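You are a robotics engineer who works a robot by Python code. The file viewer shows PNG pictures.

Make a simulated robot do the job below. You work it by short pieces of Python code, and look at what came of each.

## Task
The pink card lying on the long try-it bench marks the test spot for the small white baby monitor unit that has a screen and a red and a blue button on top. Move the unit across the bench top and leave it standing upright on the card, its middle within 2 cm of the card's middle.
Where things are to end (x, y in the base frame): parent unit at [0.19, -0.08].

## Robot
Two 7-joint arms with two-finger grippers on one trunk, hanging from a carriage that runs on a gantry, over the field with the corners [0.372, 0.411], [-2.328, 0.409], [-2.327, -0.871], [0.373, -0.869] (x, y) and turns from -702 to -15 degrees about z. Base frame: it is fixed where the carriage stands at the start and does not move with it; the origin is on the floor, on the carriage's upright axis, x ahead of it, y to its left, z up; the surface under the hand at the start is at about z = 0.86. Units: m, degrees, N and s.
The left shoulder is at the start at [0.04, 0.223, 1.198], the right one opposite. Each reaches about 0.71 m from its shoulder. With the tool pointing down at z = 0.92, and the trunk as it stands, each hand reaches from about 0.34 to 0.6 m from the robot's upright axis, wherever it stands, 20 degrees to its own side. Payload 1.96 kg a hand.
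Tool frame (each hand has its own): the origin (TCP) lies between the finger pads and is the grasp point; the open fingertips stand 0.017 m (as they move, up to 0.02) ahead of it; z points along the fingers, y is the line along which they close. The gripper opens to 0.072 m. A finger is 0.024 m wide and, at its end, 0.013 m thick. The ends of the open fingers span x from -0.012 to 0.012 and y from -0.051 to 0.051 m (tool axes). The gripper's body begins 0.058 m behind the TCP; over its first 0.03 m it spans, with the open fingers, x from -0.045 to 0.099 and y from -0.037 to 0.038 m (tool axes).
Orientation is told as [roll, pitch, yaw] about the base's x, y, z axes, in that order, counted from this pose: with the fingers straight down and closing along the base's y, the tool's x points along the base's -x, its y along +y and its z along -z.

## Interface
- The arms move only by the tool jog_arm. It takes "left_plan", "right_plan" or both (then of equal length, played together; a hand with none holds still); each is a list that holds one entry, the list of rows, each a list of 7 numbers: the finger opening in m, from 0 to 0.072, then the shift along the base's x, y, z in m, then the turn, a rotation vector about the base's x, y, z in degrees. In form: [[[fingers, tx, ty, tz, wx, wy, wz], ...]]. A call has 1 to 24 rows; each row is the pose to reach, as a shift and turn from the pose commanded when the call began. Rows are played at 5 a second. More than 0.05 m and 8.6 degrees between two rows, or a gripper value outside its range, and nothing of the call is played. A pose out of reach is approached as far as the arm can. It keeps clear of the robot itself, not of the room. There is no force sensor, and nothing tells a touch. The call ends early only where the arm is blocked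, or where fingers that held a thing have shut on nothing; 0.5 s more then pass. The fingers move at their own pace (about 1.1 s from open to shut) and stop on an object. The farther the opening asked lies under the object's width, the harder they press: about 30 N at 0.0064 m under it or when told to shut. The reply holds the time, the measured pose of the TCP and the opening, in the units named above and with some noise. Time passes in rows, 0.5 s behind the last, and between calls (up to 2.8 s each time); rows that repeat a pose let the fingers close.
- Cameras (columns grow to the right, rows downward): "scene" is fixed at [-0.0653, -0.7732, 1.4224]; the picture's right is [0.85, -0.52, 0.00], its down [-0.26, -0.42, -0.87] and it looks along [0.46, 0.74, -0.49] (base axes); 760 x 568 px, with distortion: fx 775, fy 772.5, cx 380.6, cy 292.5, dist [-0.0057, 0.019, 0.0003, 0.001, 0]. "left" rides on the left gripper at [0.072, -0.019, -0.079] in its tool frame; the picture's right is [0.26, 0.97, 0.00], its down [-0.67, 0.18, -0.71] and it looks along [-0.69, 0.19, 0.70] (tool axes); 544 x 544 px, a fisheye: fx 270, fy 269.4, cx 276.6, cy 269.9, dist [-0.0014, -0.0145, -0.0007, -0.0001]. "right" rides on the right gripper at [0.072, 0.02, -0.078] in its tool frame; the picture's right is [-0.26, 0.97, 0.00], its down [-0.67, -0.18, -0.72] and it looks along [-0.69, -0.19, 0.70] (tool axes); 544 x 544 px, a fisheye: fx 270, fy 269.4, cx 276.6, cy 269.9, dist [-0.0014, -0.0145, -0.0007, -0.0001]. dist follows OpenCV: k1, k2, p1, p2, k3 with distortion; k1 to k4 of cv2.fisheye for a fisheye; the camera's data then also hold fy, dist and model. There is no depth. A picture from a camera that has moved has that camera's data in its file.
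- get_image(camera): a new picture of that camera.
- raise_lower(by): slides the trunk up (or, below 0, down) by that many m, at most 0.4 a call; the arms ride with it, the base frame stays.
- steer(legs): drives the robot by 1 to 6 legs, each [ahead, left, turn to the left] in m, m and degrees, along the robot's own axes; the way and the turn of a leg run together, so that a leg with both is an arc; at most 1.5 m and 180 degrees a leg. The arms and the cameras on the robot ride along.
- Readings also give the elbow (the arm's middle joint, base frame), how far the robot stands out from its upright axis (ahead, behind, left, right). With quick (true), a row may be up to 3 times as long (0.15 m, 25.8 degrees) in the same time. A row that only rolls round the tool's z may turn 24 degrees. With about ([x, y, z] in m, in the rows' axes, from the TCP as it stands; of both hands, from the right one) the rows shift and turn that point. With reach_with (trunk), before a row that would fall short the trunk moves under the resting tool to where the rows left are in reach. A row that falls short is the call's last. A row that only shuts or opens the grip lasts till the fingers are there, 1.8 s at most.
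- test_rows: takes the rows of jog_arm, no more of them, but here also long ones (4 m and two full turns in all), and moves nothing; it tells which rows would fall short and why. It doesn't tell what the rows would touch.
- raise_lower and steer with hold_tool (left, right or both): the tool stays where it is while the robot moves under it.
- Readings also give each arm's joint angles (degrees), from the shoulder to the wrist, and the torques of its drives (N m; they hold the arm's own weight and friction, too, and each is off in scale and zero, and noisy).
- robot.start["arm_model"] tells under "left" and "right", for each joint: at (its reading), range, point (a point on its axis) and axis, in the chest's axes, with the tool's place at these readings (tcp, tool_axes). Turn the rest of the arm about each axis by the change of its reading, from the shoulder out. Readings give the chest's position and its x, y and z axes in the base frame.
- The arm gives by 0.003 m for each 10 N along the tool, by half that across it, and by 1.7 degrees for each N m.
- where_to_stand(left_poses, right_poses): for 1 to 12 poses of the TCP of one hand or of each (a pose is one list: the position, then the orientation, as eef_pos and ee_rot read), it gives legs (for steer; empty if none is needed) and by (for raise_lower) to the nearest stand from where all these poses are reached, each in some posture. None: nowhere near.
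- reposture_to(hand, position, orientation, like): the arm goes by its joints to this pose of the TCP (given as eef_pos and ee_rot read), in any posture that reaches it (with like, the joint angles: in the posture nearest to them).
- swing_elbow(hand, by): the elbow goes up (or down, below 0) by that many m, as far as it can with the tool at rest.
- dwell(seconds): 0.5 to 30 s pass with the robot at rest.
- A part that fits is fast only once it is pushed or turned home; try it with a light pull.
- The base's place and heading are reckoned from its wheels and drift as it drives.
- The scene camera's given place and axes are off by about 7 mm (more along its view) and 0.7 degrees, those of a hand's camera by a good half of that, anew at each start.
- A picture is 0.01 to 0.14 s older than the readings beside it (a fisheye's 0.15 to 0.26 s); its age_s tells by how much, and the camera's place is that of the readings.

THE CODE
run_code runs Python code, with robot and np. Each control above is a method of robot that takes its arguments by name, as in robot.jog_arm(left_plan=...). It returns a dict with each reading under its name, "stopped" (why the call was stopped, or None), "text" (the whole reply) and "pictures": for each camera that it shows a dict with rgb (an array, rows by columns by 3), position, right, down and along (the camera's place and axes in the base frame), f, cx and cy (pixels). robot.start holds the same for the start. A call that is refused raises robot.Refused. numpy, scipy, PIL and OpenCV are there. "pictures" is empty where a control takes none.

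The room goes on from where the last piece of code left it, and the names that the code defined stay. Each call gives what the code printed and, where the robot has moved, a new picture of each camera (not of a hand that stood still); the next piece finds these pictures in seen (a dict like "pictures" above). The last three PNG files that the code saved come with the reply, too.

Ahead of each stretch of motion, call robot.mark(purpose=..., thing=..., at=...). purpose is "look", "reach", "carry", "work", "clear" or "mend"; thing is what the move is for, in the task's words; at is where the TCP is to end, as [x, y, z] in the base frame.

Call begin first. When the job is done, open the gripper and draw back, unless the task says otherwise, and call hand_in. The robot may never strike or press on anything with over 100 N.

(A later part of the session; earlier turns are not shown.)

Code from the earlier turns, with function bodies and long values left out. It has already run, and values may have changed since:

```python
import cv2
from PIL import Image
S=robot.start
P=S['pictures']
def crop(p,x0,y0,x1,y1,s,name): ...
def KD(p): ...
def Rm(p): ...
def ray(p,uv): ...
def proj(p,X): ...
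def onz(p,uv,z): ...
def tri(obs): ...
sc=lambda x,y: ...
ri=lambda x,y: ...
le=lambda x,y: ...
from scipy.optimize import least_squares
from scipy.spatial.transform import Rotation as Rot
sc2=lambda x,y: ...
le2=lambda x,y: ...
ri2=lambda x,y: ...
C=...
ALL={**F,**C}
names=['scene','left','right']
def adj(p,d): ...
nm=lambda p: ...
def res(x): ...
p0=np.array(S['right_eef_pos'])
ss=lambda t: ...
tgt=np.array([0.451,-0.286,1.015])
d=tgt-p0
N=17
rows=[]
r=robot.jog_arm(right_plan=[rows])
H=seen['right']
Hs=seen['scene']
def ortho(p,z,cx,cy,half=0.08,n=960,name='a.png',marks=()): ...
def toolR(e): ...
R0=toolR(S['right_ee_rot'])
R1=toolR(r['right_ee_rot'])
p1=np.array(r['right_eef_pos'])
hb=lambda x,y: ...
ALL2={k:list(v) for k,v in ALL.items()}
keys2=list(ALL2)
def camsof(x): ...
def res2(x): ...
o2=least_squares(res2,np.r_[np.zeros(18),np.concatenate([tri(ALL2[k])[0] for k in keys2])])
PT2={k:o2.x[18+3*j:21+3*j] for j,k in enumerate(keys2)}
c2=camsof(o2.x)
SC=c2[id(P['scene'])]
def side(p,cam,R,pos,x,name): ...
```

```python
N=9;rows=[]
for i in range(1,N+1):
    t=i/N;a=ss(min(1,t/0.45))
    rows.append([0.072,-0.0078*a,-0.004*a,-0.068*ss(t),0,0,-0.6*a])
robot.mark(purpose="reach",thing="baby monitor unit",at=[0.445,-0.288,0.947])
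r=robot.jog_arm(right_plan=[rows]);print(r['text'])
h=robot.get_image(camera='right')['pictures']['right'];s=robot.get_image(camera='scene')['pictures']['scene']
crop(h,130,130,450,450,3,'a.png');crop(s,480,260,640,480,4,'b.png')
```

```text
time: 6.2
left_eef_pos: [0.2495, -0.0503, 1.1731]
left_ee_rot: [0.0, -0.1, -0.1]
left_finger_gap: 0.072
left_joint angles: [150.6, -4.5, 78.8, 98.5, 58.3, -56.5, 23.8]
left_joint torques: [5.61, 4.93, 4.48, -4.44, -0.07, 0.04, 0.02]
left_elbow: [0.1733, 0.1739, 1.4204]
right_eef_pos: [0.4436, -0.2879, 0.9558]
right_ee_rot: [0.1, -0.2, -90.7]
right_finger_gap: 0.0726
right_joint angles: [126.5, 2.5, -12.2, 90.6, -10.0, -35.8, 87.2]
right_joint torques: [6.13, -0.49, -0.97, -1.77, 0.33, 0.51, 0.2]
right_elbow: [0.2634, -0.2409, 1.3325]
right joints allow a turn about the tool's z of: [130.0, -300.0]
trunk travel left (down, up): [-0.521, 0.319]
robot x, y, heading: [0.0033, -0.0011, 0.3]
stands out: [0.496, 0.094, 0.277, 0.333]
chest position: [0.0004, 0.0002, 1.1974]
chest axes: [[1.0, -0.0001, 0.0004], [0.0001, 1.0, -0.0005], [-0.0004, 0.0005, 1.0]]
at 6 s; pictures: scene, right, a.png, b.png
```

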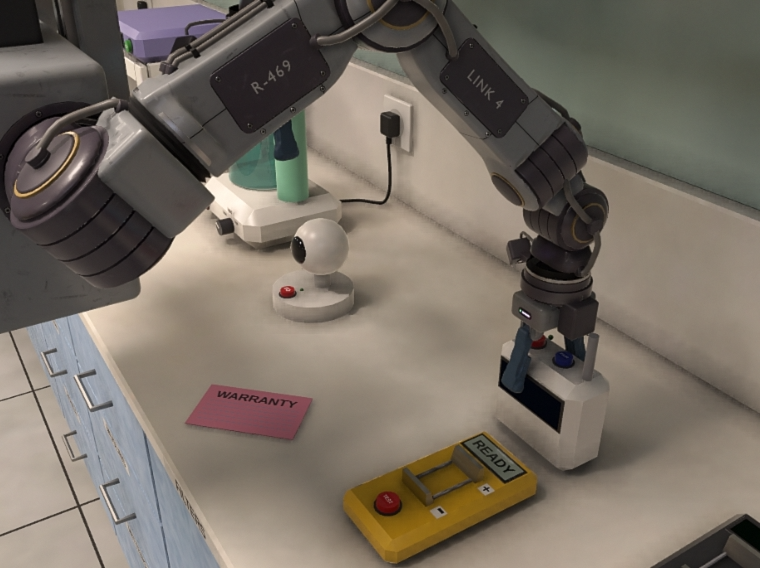

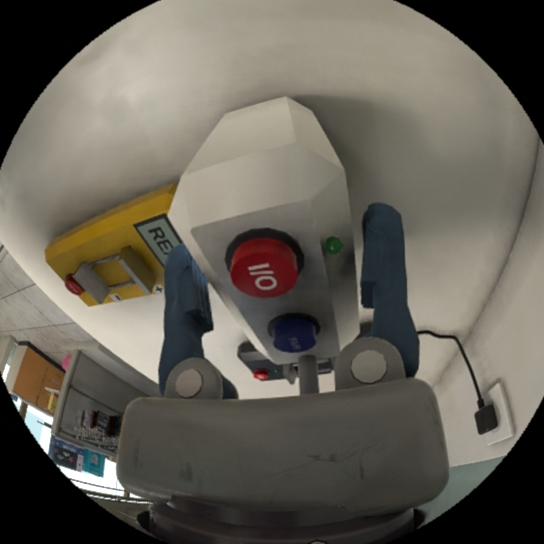

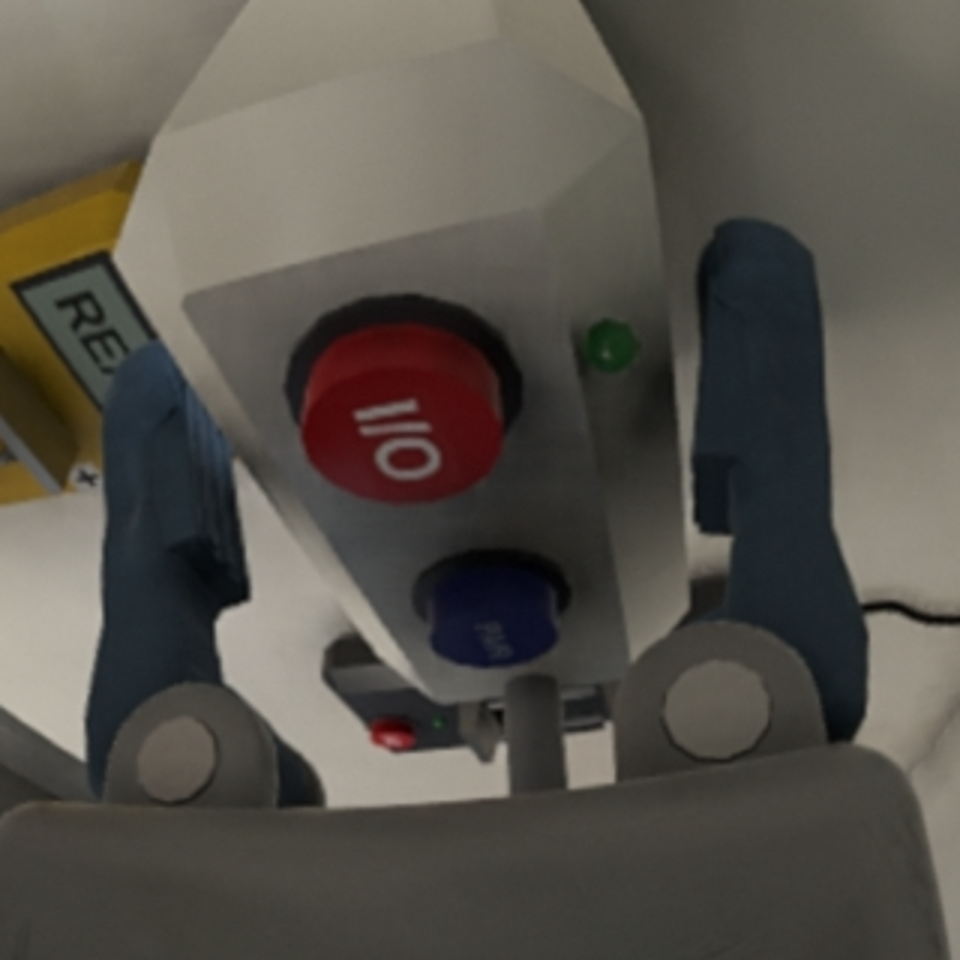

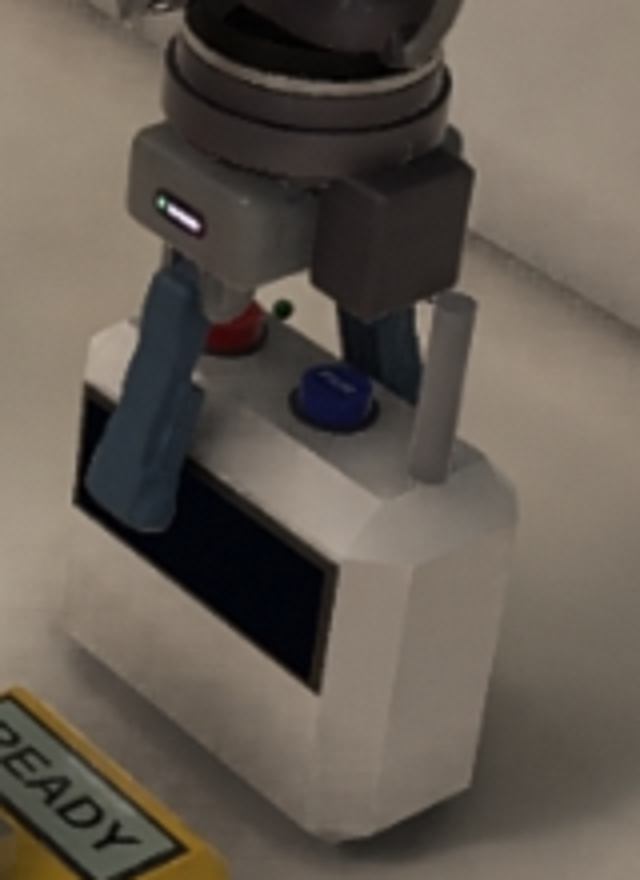

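```python
H2=h;R2=toolR(r['right_ee_rot']);p2=np.array(r['right_eef_pos'])
am=S['arm_model']['right']
def fk(q):
    R=np.eye(3);t=np.zeros(3);ax=[];pt=[]
    for i in range(7):
        a=np.array(am['axis'][i]);p=np.array(am['point'][i])
        ax.append(R@a);pt.append(R@p+t)
        Ri=Rot.from_rotvec(a/np.linalg.norm(a)*np.radians(q[i]-am['at'][i])).as_matrix()
        t=R@(p-Ri@p)+t;R=R@Ri
    tcp=R@np.array(am['tcp'])+t
    J=np.array([np.r_[np.cross(a,tcp-p),a] for a,p in zip(ax,pt)]).T
    return tcp,J
tcp,J=fk(r['right_joint angles']);print(tcp+r['chest position'])
dt=np.array(r['right_joint torques'])-np.array([14.25,-2.02,-1.33,-4.12,0.03,-0.06,0.13])
w=np.linalg.lstsq(J.T,-dt,rcond=None);print('wrench',w[0],w[1])
Q=R2@R0.T;H2a=adj(H2,np.r_[Q@o2.x[12:15],Q@o2.x[15:18]]);H1a=c2[id(H)]
h2=lambda x,y:(H2a,(130+x/3-.5,130+y/3-.5));h1=lambda x,y:(H1a,hb(x,y)[1])
for k,ob in {'tf+':[h2(184,297),h1(131,343)],'tb+':[h2(541,205),h1(415,265)],'tf-':[h2(435,701),h1(338,834)],
 'sh_f+':[h2(113,257),h1(63,333)],'sh_b+':[h2(645,120),h1(503,210)],'sh_b-':[h2(690,610),h1(605,738)],'led':[h2(610,345),h1(478,387)]}.items():
    print(k,tri(ob))
side(H2,H2a,R2,p2,0.010,'a.png')
ortho(H2a,.954,.4436,-.29,half=.06,name='b.png',marks=[p2])
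crop(s,540,295,620,385,10,'c.png')
```

```text
[ 0.4442 -0.2872  0.9546]
wrench [-5.9546  2.5665 22.6419 -0.516  -0.4421  0.1592] [0.0488]
tf+ (array([ 0.4309, -0.2523,  0.9714]), [np.float64(0.0002454936898047156), np.float64(0.00024549368980482914)])
tb+ (array([ 0.4656, -0.2517,  0.9721]), [np.float64(0.00012167381599106214), np.float64(0.00012167381599119376)])
tf- (array([ 0.4298, -0.3436,  0.9715]), [np.float64(0.0003885891004231809), np.float64(0.00038858910042311503)])
sh_f+ (array([ 0.4179, -0.2522,  0.9587]), [np.float64(9.807342599946348e-05), np.float64(9.807342599934731e-05)])
sh_b+ (array([ 0.4768, -0.25  ,  0.9634]), [np.float64(0.0001288597606564289), np.float64(0.00012885976065650772)])
sh_b- (array([ 0.4766, -0.3411,  0.9624]), [np.float64(0.00020407272365274056), np.float64(0.00020407272365275257)])
led (array([ 0.4691, -0.2684,  0.9726]), [np.float64(0.00015560441234926917), np.float64(0.00015560441234939993)])
at 6 s; pictures: a.png, b.png, c.png
```

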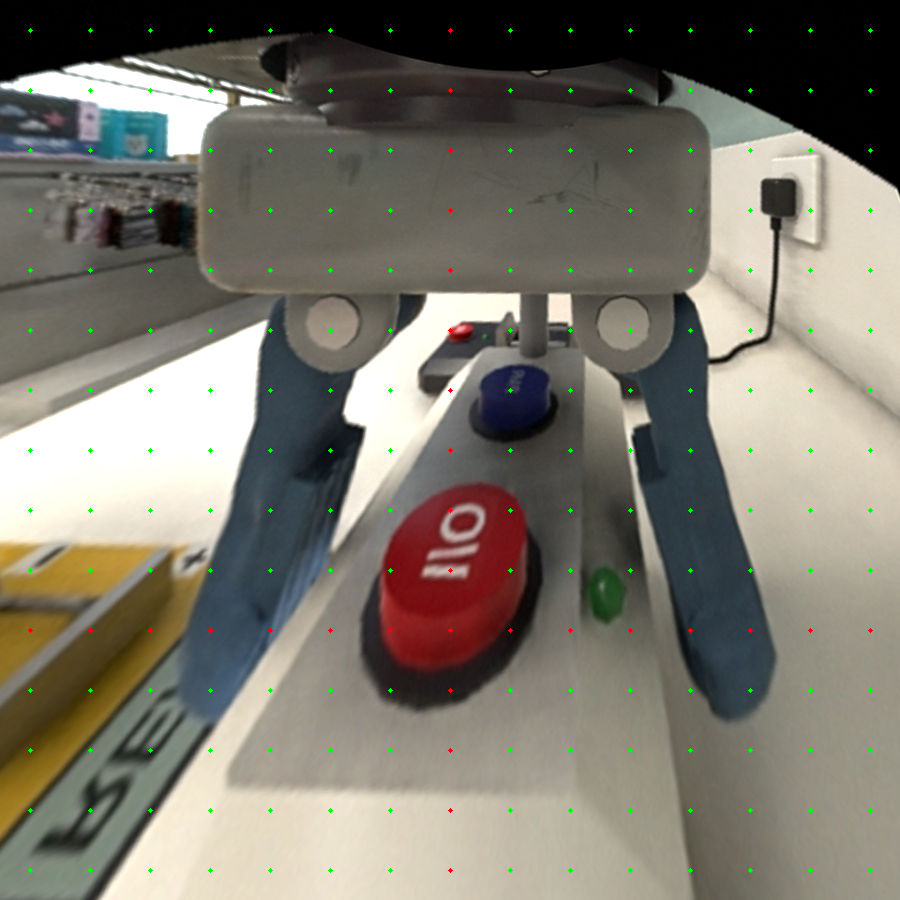

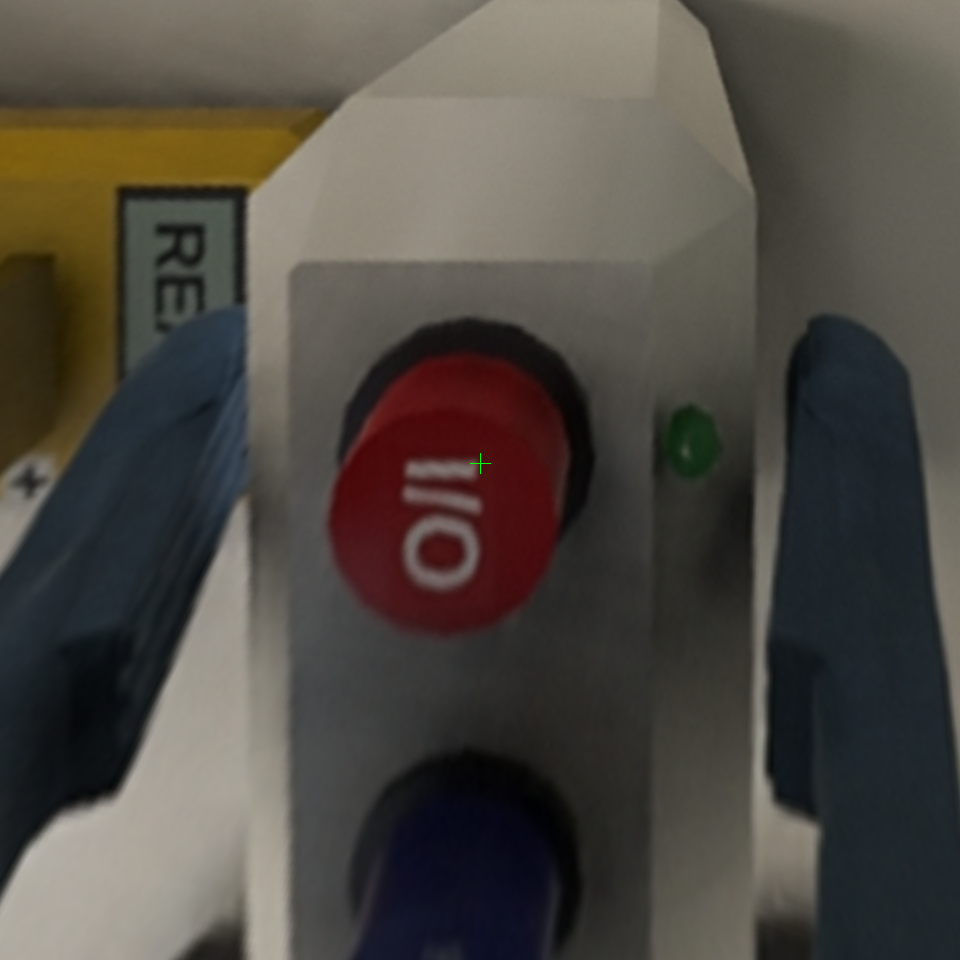

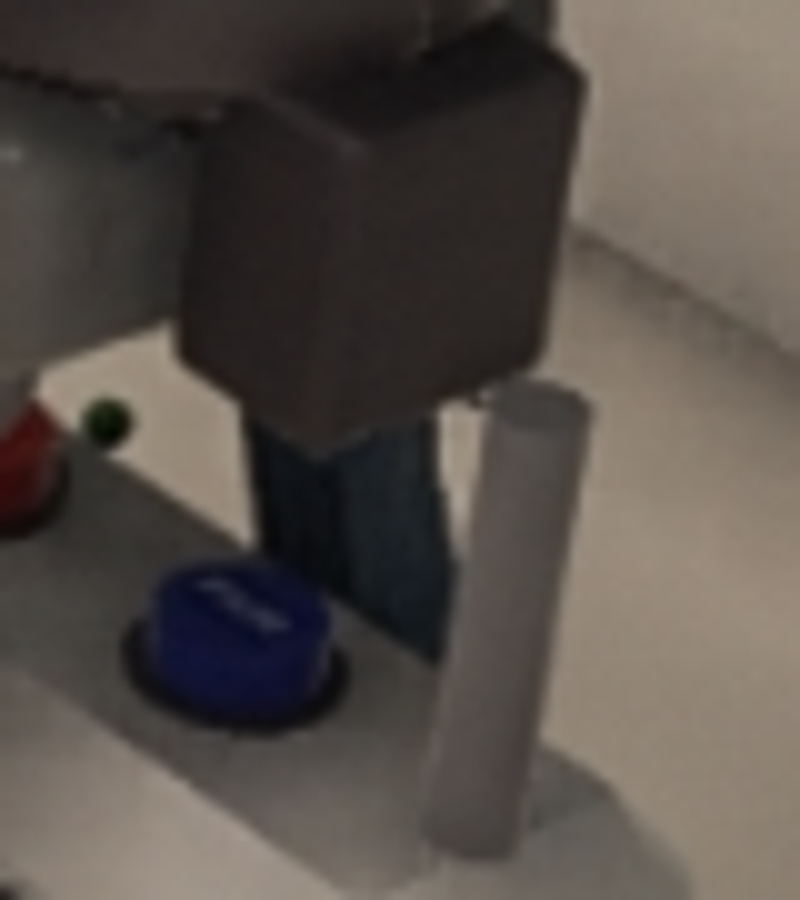

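```python
robot.mark(purpose="reach",thing="baby monitor unit",at=[0.445,-0.288,0.958])
rows=[[0.072,0,0,0.007,0,0,0],[0.072,0,0,0.011,0,0,0],[0.052,0,0,0.011,0,0,0]]
r=robot.jog_arm(right_plan=[rows]);print(r['text'])
G=r
hG=robot.get_image(camera='right')['pictures']['right'];sG=robot.get_image(camera='scene')['pictures']['scene']
crop(hG,130,130,450,450,3,'a.png');crop(sG,480,260,640,480,4,'b.png')
```

```text
time: 7.6
left_eef_pos: [0.249, -0.0497, 1.1733]
left_ee_rot: [0.1, 0.0, -0.1]
left_finger_gap: 0.072
left_joint angles: [150.7, -4.5, 78.8, 98.4, 58.3, -56.7, 23.7]
left_joint torques: [5.78, 4.9, 4.42, -4.67, -0.06, 0.02, 0.03]
left_elbow: [0.1733, 0.1739, 1.4204]
right_eef_pos: [0.4425, -0.2863, 0.9585]
right_ee_rot: [0.0, 0.0, -90.6]
right_finger_gap: 0.0716
right_joint angles: [127.1, 2.6, -12.2, 91.0, -10.0, -36.0, 87.2]
right_joint torques: [15.12, -1.34, -1.38, -4.27, 0.03, -0.09, 0.14]
right_elbow: [0.2623, -0.242, 1.3315]
right joints allow a turn about the tool's z of: [130.0, -300.0]
trunk travel left (down, up): [-0.521, 0.319]
robot x, y, heading: [0.0034, -0.0011, 0.3]
stands out: [0.494, 0.094, 0.278, 0.332]
chest position: [-0.0001, 0.0008, 1.197]
chest axes: [[1.0, 0.0, -0.0001], [0.0, 1.0, 0.0001], [0.0001, -0.0001, 1.0]]
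at 8 s; pictures: scene, a.png, b.png
```

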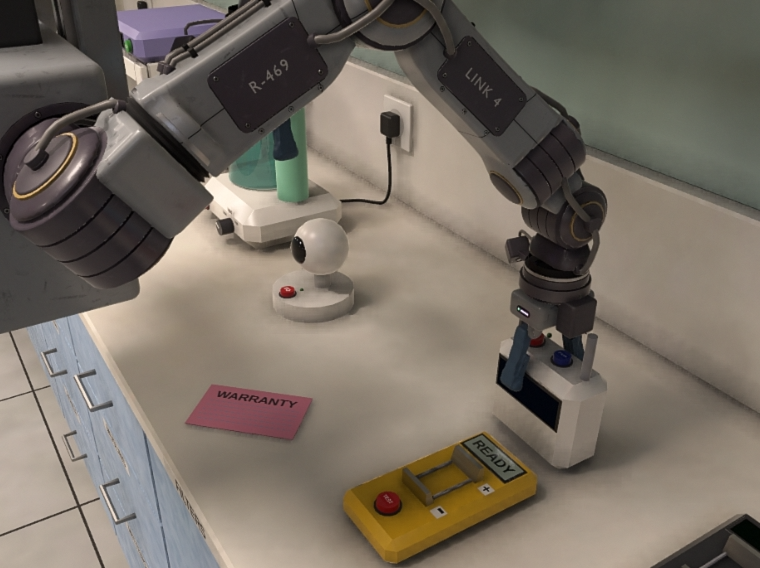

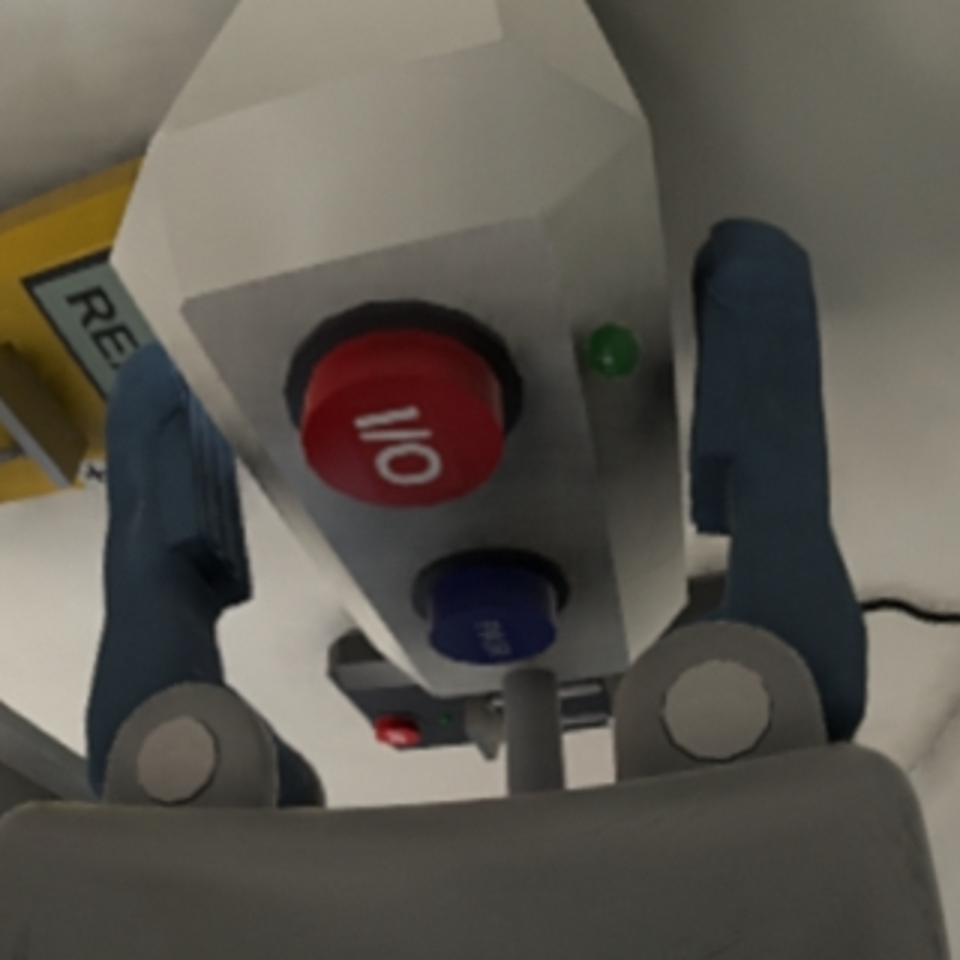

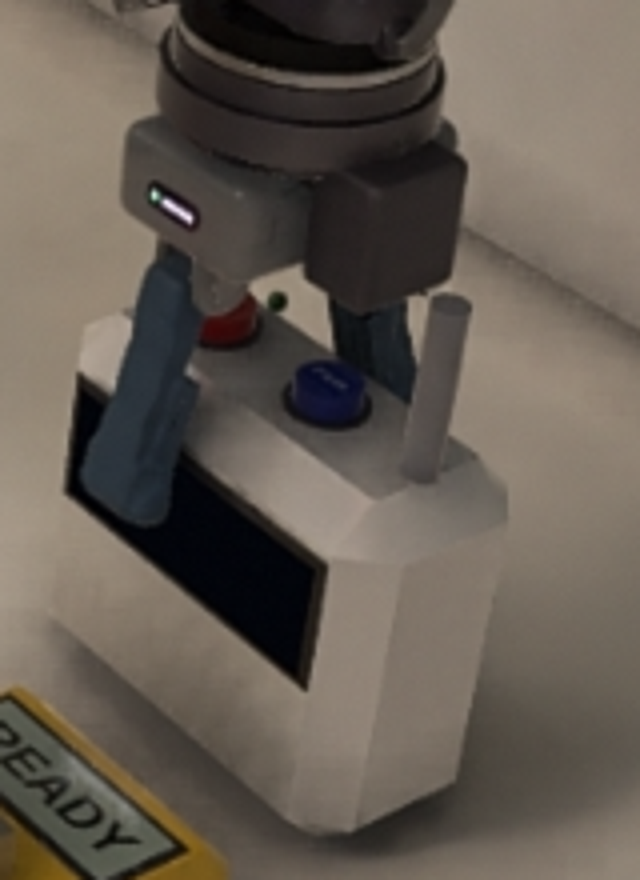

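```python
robot.mark(purpose="carry",thing="baby monitor unit",at=[0.189,-0.070,0.958])
N=8
r=robot.jog_arm(right_plan=[[[0.052,0,0,0.075*ss(i/N),0,0,0] for i in range(1,N+1)]]);print(r['text'])
hL=robot.get_image(camera='right')['pictures']['right'];sL=robot.get_image(camera='scene')['pictures']['scene']
crop(hL,130,130,450,450,3,'a.png');crop(sL,480,220,660,480,4,'b.png')
```

```text
time: 9.7
left_eef_pos: [0.249, -0.0497, 1.1732]
left_ee_rot: [0.1, 0.0, -0.1]
left_finger_gap: 0.072
left_joint angles: [150.7, -4.5, 78.8, 98.4, 58.3, -56.7, 23.7]
left_joint torques: [5.91, 4.84, 4.41, -4.68, -0.06, 0.03, 0.01]
left_elbow: [0.1733, 0.1739, 1.4204]
right_eef_pos: [0.4432, -0.2886, 1.0348]
right_ee_rot: [0.0, 0.0, -90.6]
right_finger_gap: 0.0716
right_joint angles: [138.3, 1.2, -14.2, 92.4, -12.2, -45.9, 88.1]
right_joint torques: [14.95, -1.58, -1.51, -5.01, 0.0, -0.2, 0.12]
right_elbow: [0.2338, -0.2347, 1.371]
right joints allow a turn about the tool's z of: [130.0, -290.0]
trunk travel left (down, up): [-0.521, 0.319]
robot x, y, heading: [0.0034, -0.0011, 0.3]
stands out: [0.495, 0.094, 0.277, 0.333]
chest position: [-0.0001, 0.0008, 1.1968]
chest axes: [[1.0, 0.0, -0.0001], [0.0, 1.0, 0.0001], [0.0001, -0.0001, 1.0]]
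at 10 s; pictures: scene, right, a.png, b.png
```

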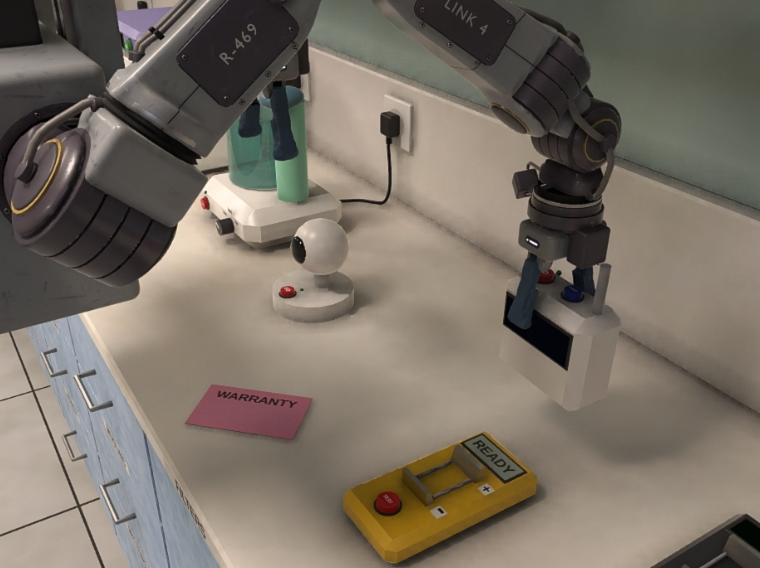

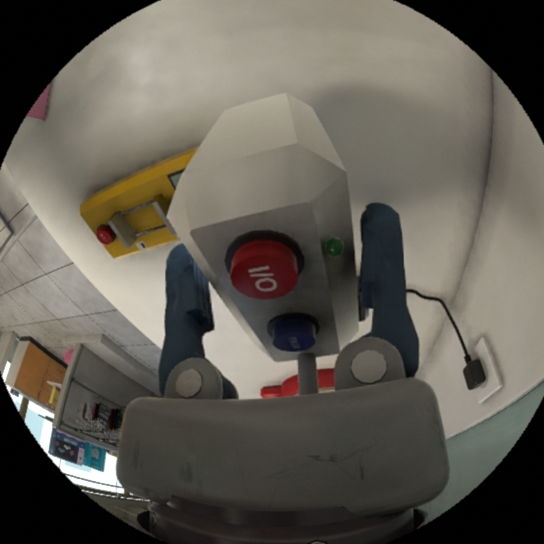

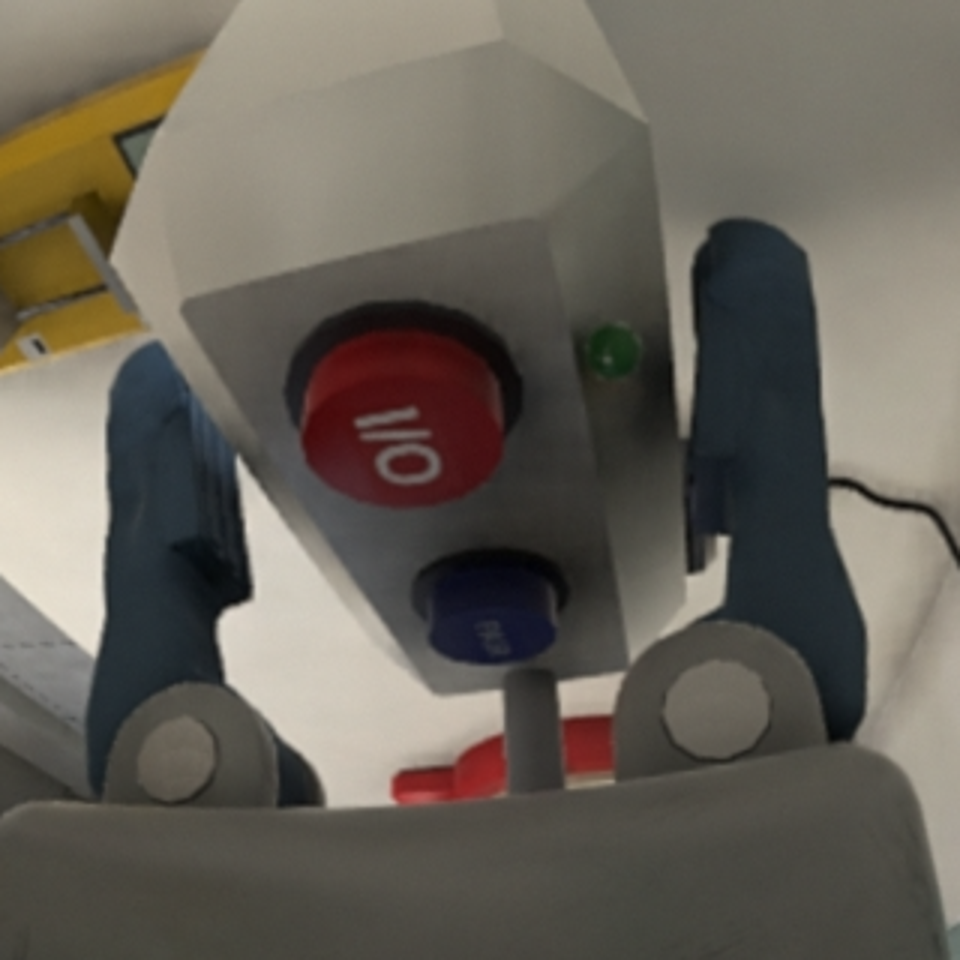

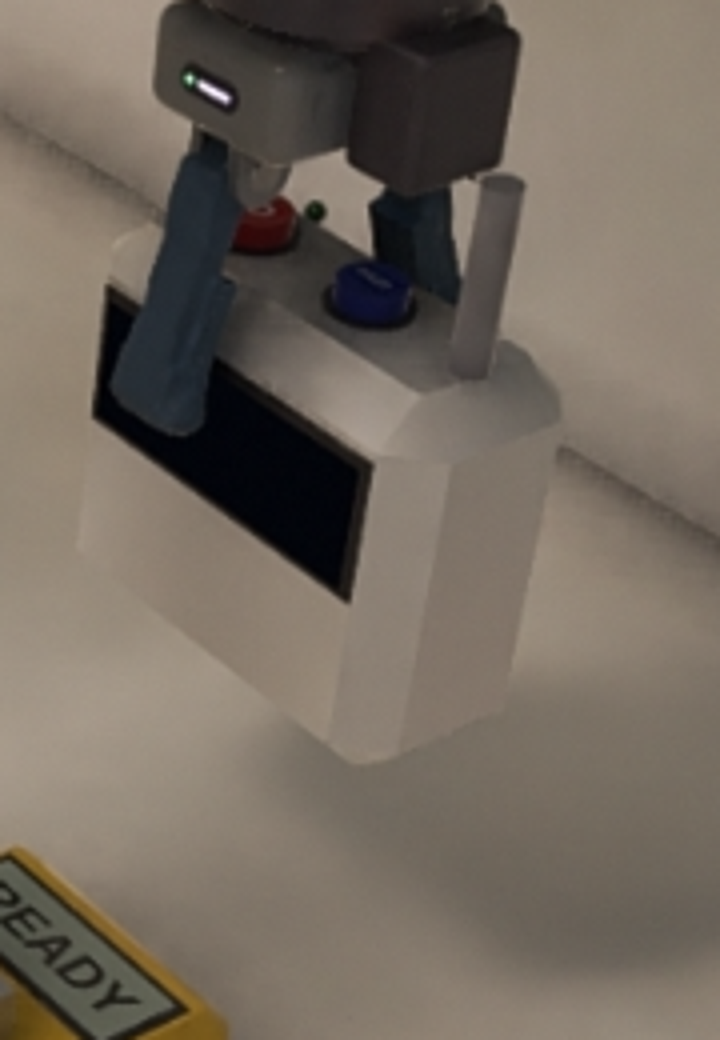

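```python
robot.mark(purpose="carry",thing="baby monitor unit",at=[0.189,-0.072,1.034])
r=robot.steer(legs=[[-0.254,0.217,0]]);print(r['text'])
hC=robot.get_image(camera='right')['pictures']['right'];sC=robot.get_image(camera='scene')['pictures']['scene'];lC=robot.get_image(camera='left')['pictures']['left']
crop(hC,110,50,450,390,3,'a.png');crop(sC,160,210,340,450,5,'b.png');crop(lC,0,100,272,372,4,'c.png')
```

```text
time: 12.0
left_eef_pos: [0.0023, 0.1651, 1.1737]
left_ee_rot: [0.0, -0.1, -0.1]
left_finger_gap: 0.072
left_joint angles: [150.7, -4.5, 78.8, 98.4, 58.3, -56.7, 23.7]
left_joint torques: [6.02, 4.56, 4.19, -4.85, -0.04, -0.02, -0.03]
left_elbow: [-0.0777, 0.3898, 1.4221]
right_eef_pos: [0.1958, -0.0736, 1.0342]
right_ee_rot: [0.0, 0.0, -90.6]
right_finger_gap: 0.0716
right_joint angles: [138.3, 1.2, -14.2, 92.4, -12.2, -45.9, 88.1]
right_joint torques: [14.1, -1.44, -1.32, -5.04, -0.02, -0.14, 0.15]
right_elbow: [-0.015, -0.0188, 1.3748]
trunk travel left (down, up): [-0.521, 0.319]
robot x, y, heading: [-0.2509, 0.2154, -0.0]
stands out: [0.495, 0.094, 0.277, 0.333]
chest position: [-0.2482, 0.2158, 1.1971]
chest axes: [[1.0, 0.0001, 0.0001], [-0.0001, 1.0, -0.0001], [-0.0001, 0.0001, 1.0]]
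at 12 s; pictures: scene, right, left, a.png, b.png, c.png
```

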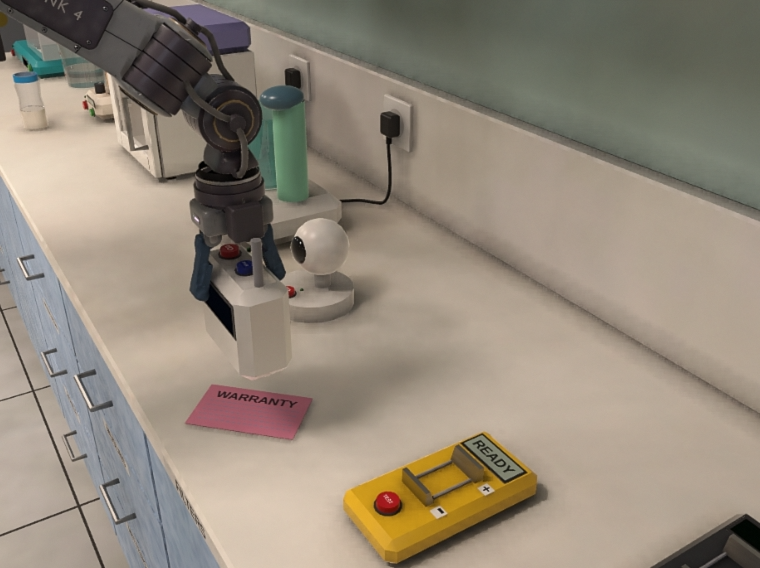

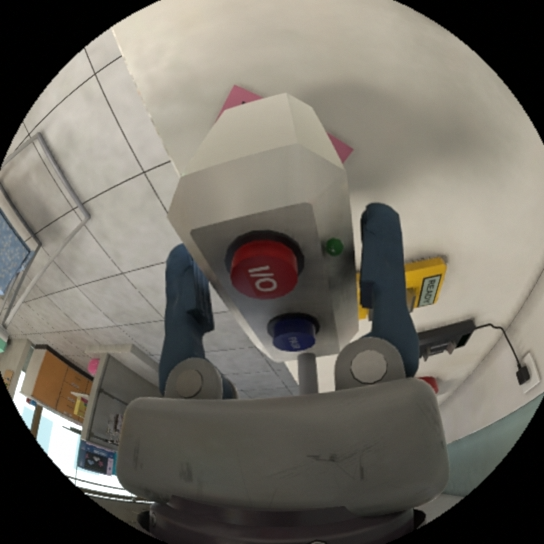

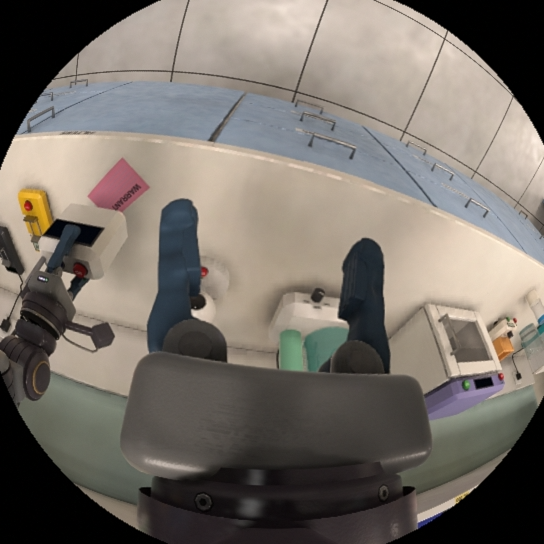

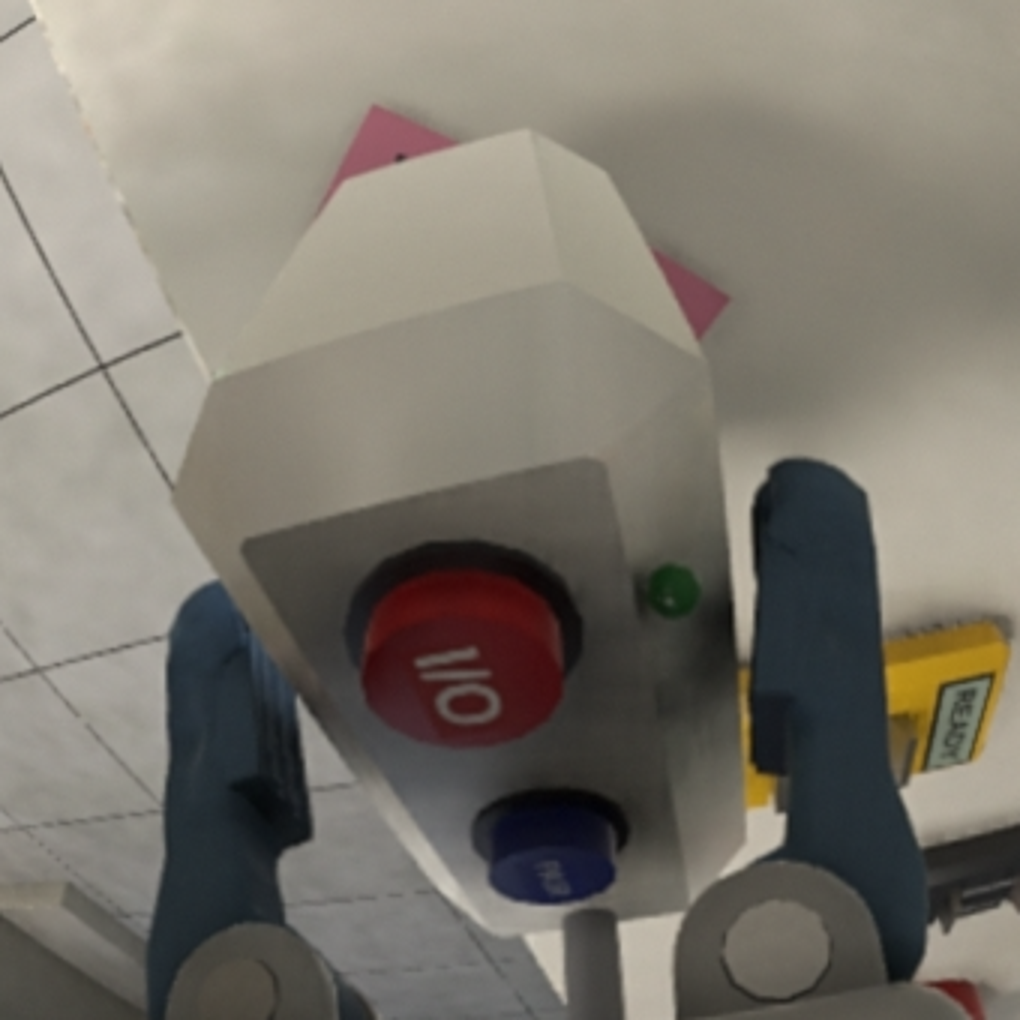

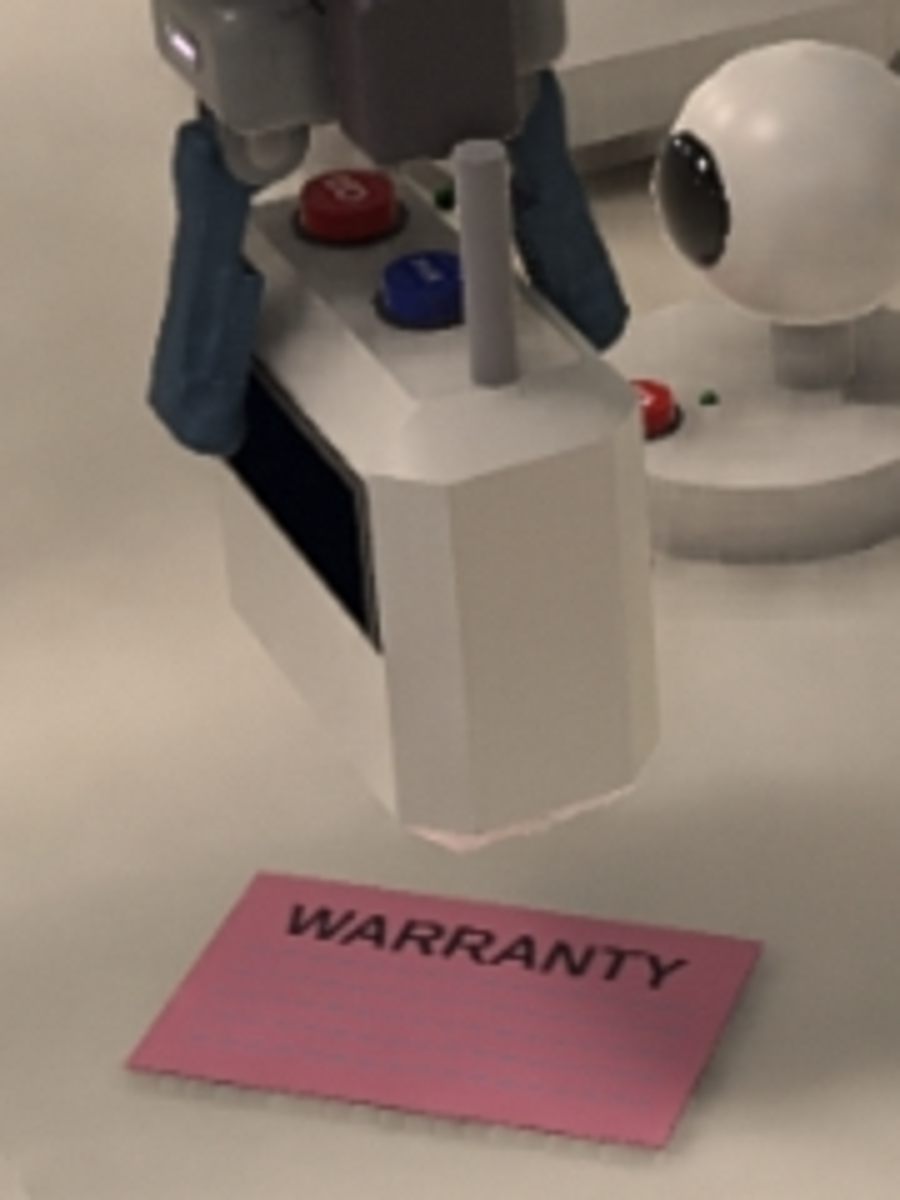

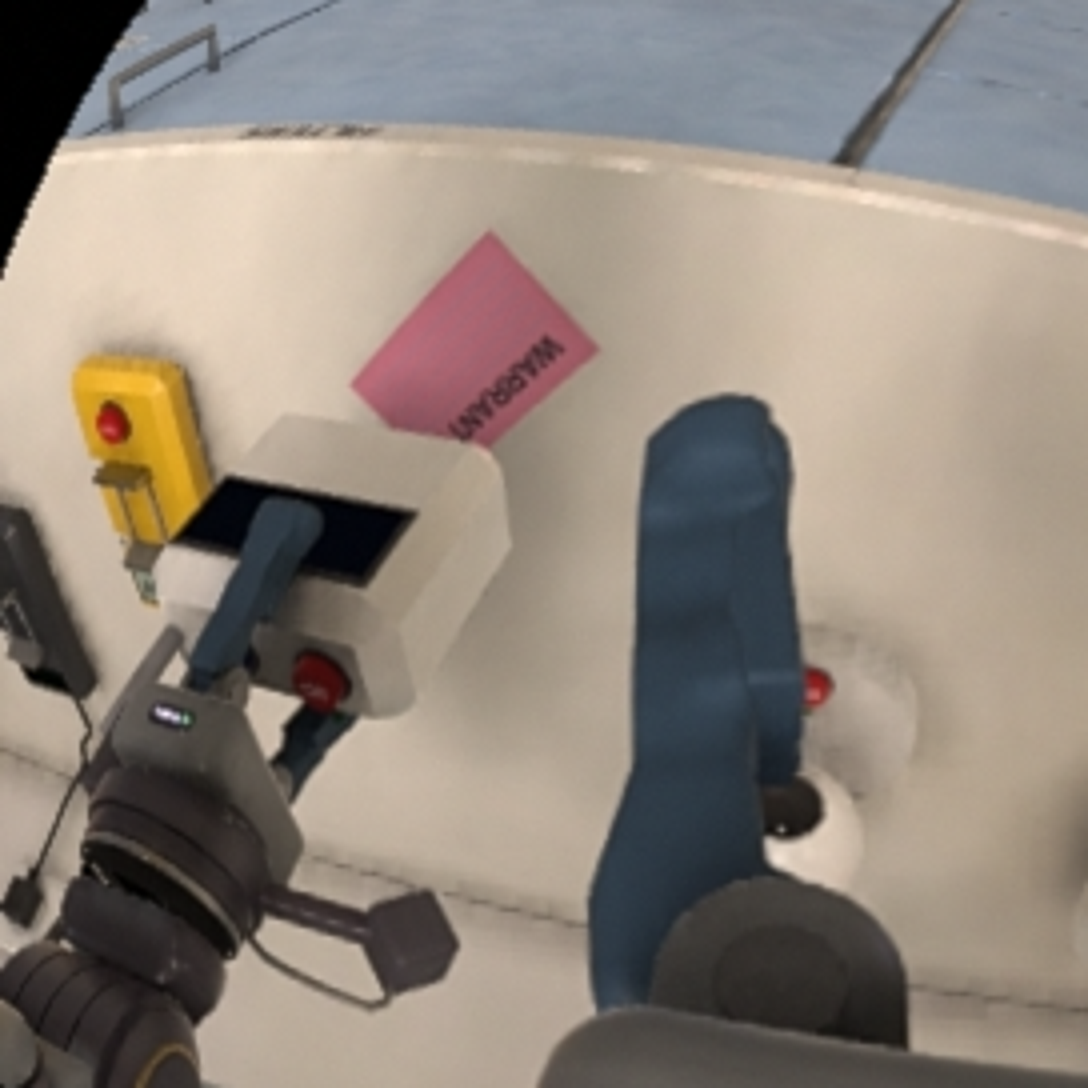

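```python
card=np.mean([PT2[k] for k in C],0)
U0=np.array([0.4469,-0.3002,0.861])
sb=lambda x,y:(160+x/5-.5,210+y/5-.5); lb=lambda x,y:(x/4-.5,100+y/4-.5); rb=lambda x,y:(110+x/3-.5,50+y/3-.5)
oS={'red':sb(347,186),'blue':sb(426,269),'ant_top':sb(480,152),'ant_base':sb(494,378),'top_front_-y':sb(418,403),'scr_top_-y':sb(366,478),'scr_bot_-y':sb(383,655)}
oL={'red':lb(316,688),'scr_top_+y':lb(364,588),'scr_bot_+y':lb(419,511),'scr_bot_-y':lb(227,476),'scr_top_-y':lb(167,542),'ant_base':lb(173,634)}
oR={'red':rb(462,682),'blue':rb(551,877),'led':rb(673,590),'ant_base':rb(591,918),'top_front_+y':rb(241,541),'top_back_+y':rb(603,455),'top_front_-y':rb(497,936)}
cL={'cW':lb(600,349),'cWb':lb(491,230),'cYb':lb(350,385)}; cR={'cW':rb(374,104),'cY':rb(731,298)}
Lc=adj(lC,o2.x[6:12]);Rc=adj(hC,np.r_[Q@o2.x[12:15],Q@o2.x[15:18]])
def res3(x):
    R=Rot.from_rotvec(x[3:6]).as_matrix();rr=[]
    for cam,ob,cb,sg in((SC,oS,{},.6),(adj(Lc,x[6:12]),oL,cL,.6),(adj(Rc,x[12:18]),oR,cR,2)):
        for k,uv in ob.items(): rr+=list((proj(cam,R@(PT2[k]-U0)+x[:3])[0]-uv)/sg)
        for k,uv in cb.items(): rr+=list((proj(cam,PT2[k])[0]-uv)/.8)
    for i in(6,12): rr+=list(x[i:i+3]/.006)+list(x[i+3:i+6]/.008)
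    return np.array(rr)
o3=least_squares(res3,np.r_[.19,-.08,.93,np.zeros(15)])
print(o3.cost,'bottom centre',o3.x[:3],'rot',np.degrees(o3.x[3:6]),'card',card,o3.x[6:].reshape(2,6))
```

```text
9.672394511429715 bottom centre [ 0.1975 -0.0815  0.9409] rot [ 1.5743  0.0365 -0.1757] card [ 0.1913 -0.0847  0.8612] [[ 0.0003  0.002   0.0054  0.0066  0.0087 -0.0005]
 [-0.0008 -0.      0.0009  0.0027  0.0067  0.0045]]
at 12 s; pictures: none, as the robot has not moved
```

```python
robot.mark(purpose="carry",thing="baby monitor unit",at=[0.189,-0.073,0.956])
N=11;rows=[]
for i in range(1,N+1):
    t=i/N;a=ss(min(1,t/0.6))
    rows.append([0.052,-0.0065*a,0.001*a,-0.0785*ss(t),-1.7*a,0,0])
r=robot.jog_arm(right_plan=[rows]);print(r['text'])
hD=robot.get_image(camera='right')['pictures']['right'];gi=robot.get_image(camera='scene');sD=gi['pictures']['scene']
print(gi.get('right_joint torques'))
crop(hD,110,50,450,390,3,'a.png');crop(sD,160,250,340,460,5,'b.png')
```

```text
time: 14.6
left_eef_pos: [0.0019, 0.1652, 1.1736]
left_ee_rot: [0.1, -0.1, -0.1]
left_finger_gap: 0.072
left_joint angles: [150.7, -4.5, 78.8, 98.4, 58.3, -56.7, 23.7]
left_joint torques: [5.71, 4.87, 4.46, -4.55, -0.04, 0.02, 0.03]
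left_elbow: [-0.0787, 0.3911, 1.4177]
right_eef_pos: [0.1896, -0.0717, 0.9577]
right_ee_rot: [0.0, -1.7, -90.6]
right_finger_gap: 0.0716
right_joint angles: [127.9, 0.7, -12.9, 93.2, -9.7, -34.8, 87.7]
right_joint torques: [13.1, -0.96, -1.09, -3.48, -0.09, 0.04, 0.14]
right_elbow: [0.0145, -0.0163, 1.3349]
right joints allow a turn about the tool's z of: [120.0, -230.0]
trunk travel left (down, up): [-0.521, 0.319]
robot x, y, heading: [-0.2513, 0.2156, -0.0]
stands out: [0.488, 0.094, 0.277, 0.331]
chest position: [-0.2487, 0.2159, 1.1972]
chest axes: [[1.0, 0.0001, 0.0001], [-0.0001, 1.0, -0.0002], [-0.0001, 0.0002, 1.0]]
None
at 15 s; pictures: scene, right, a.png, b.png
```

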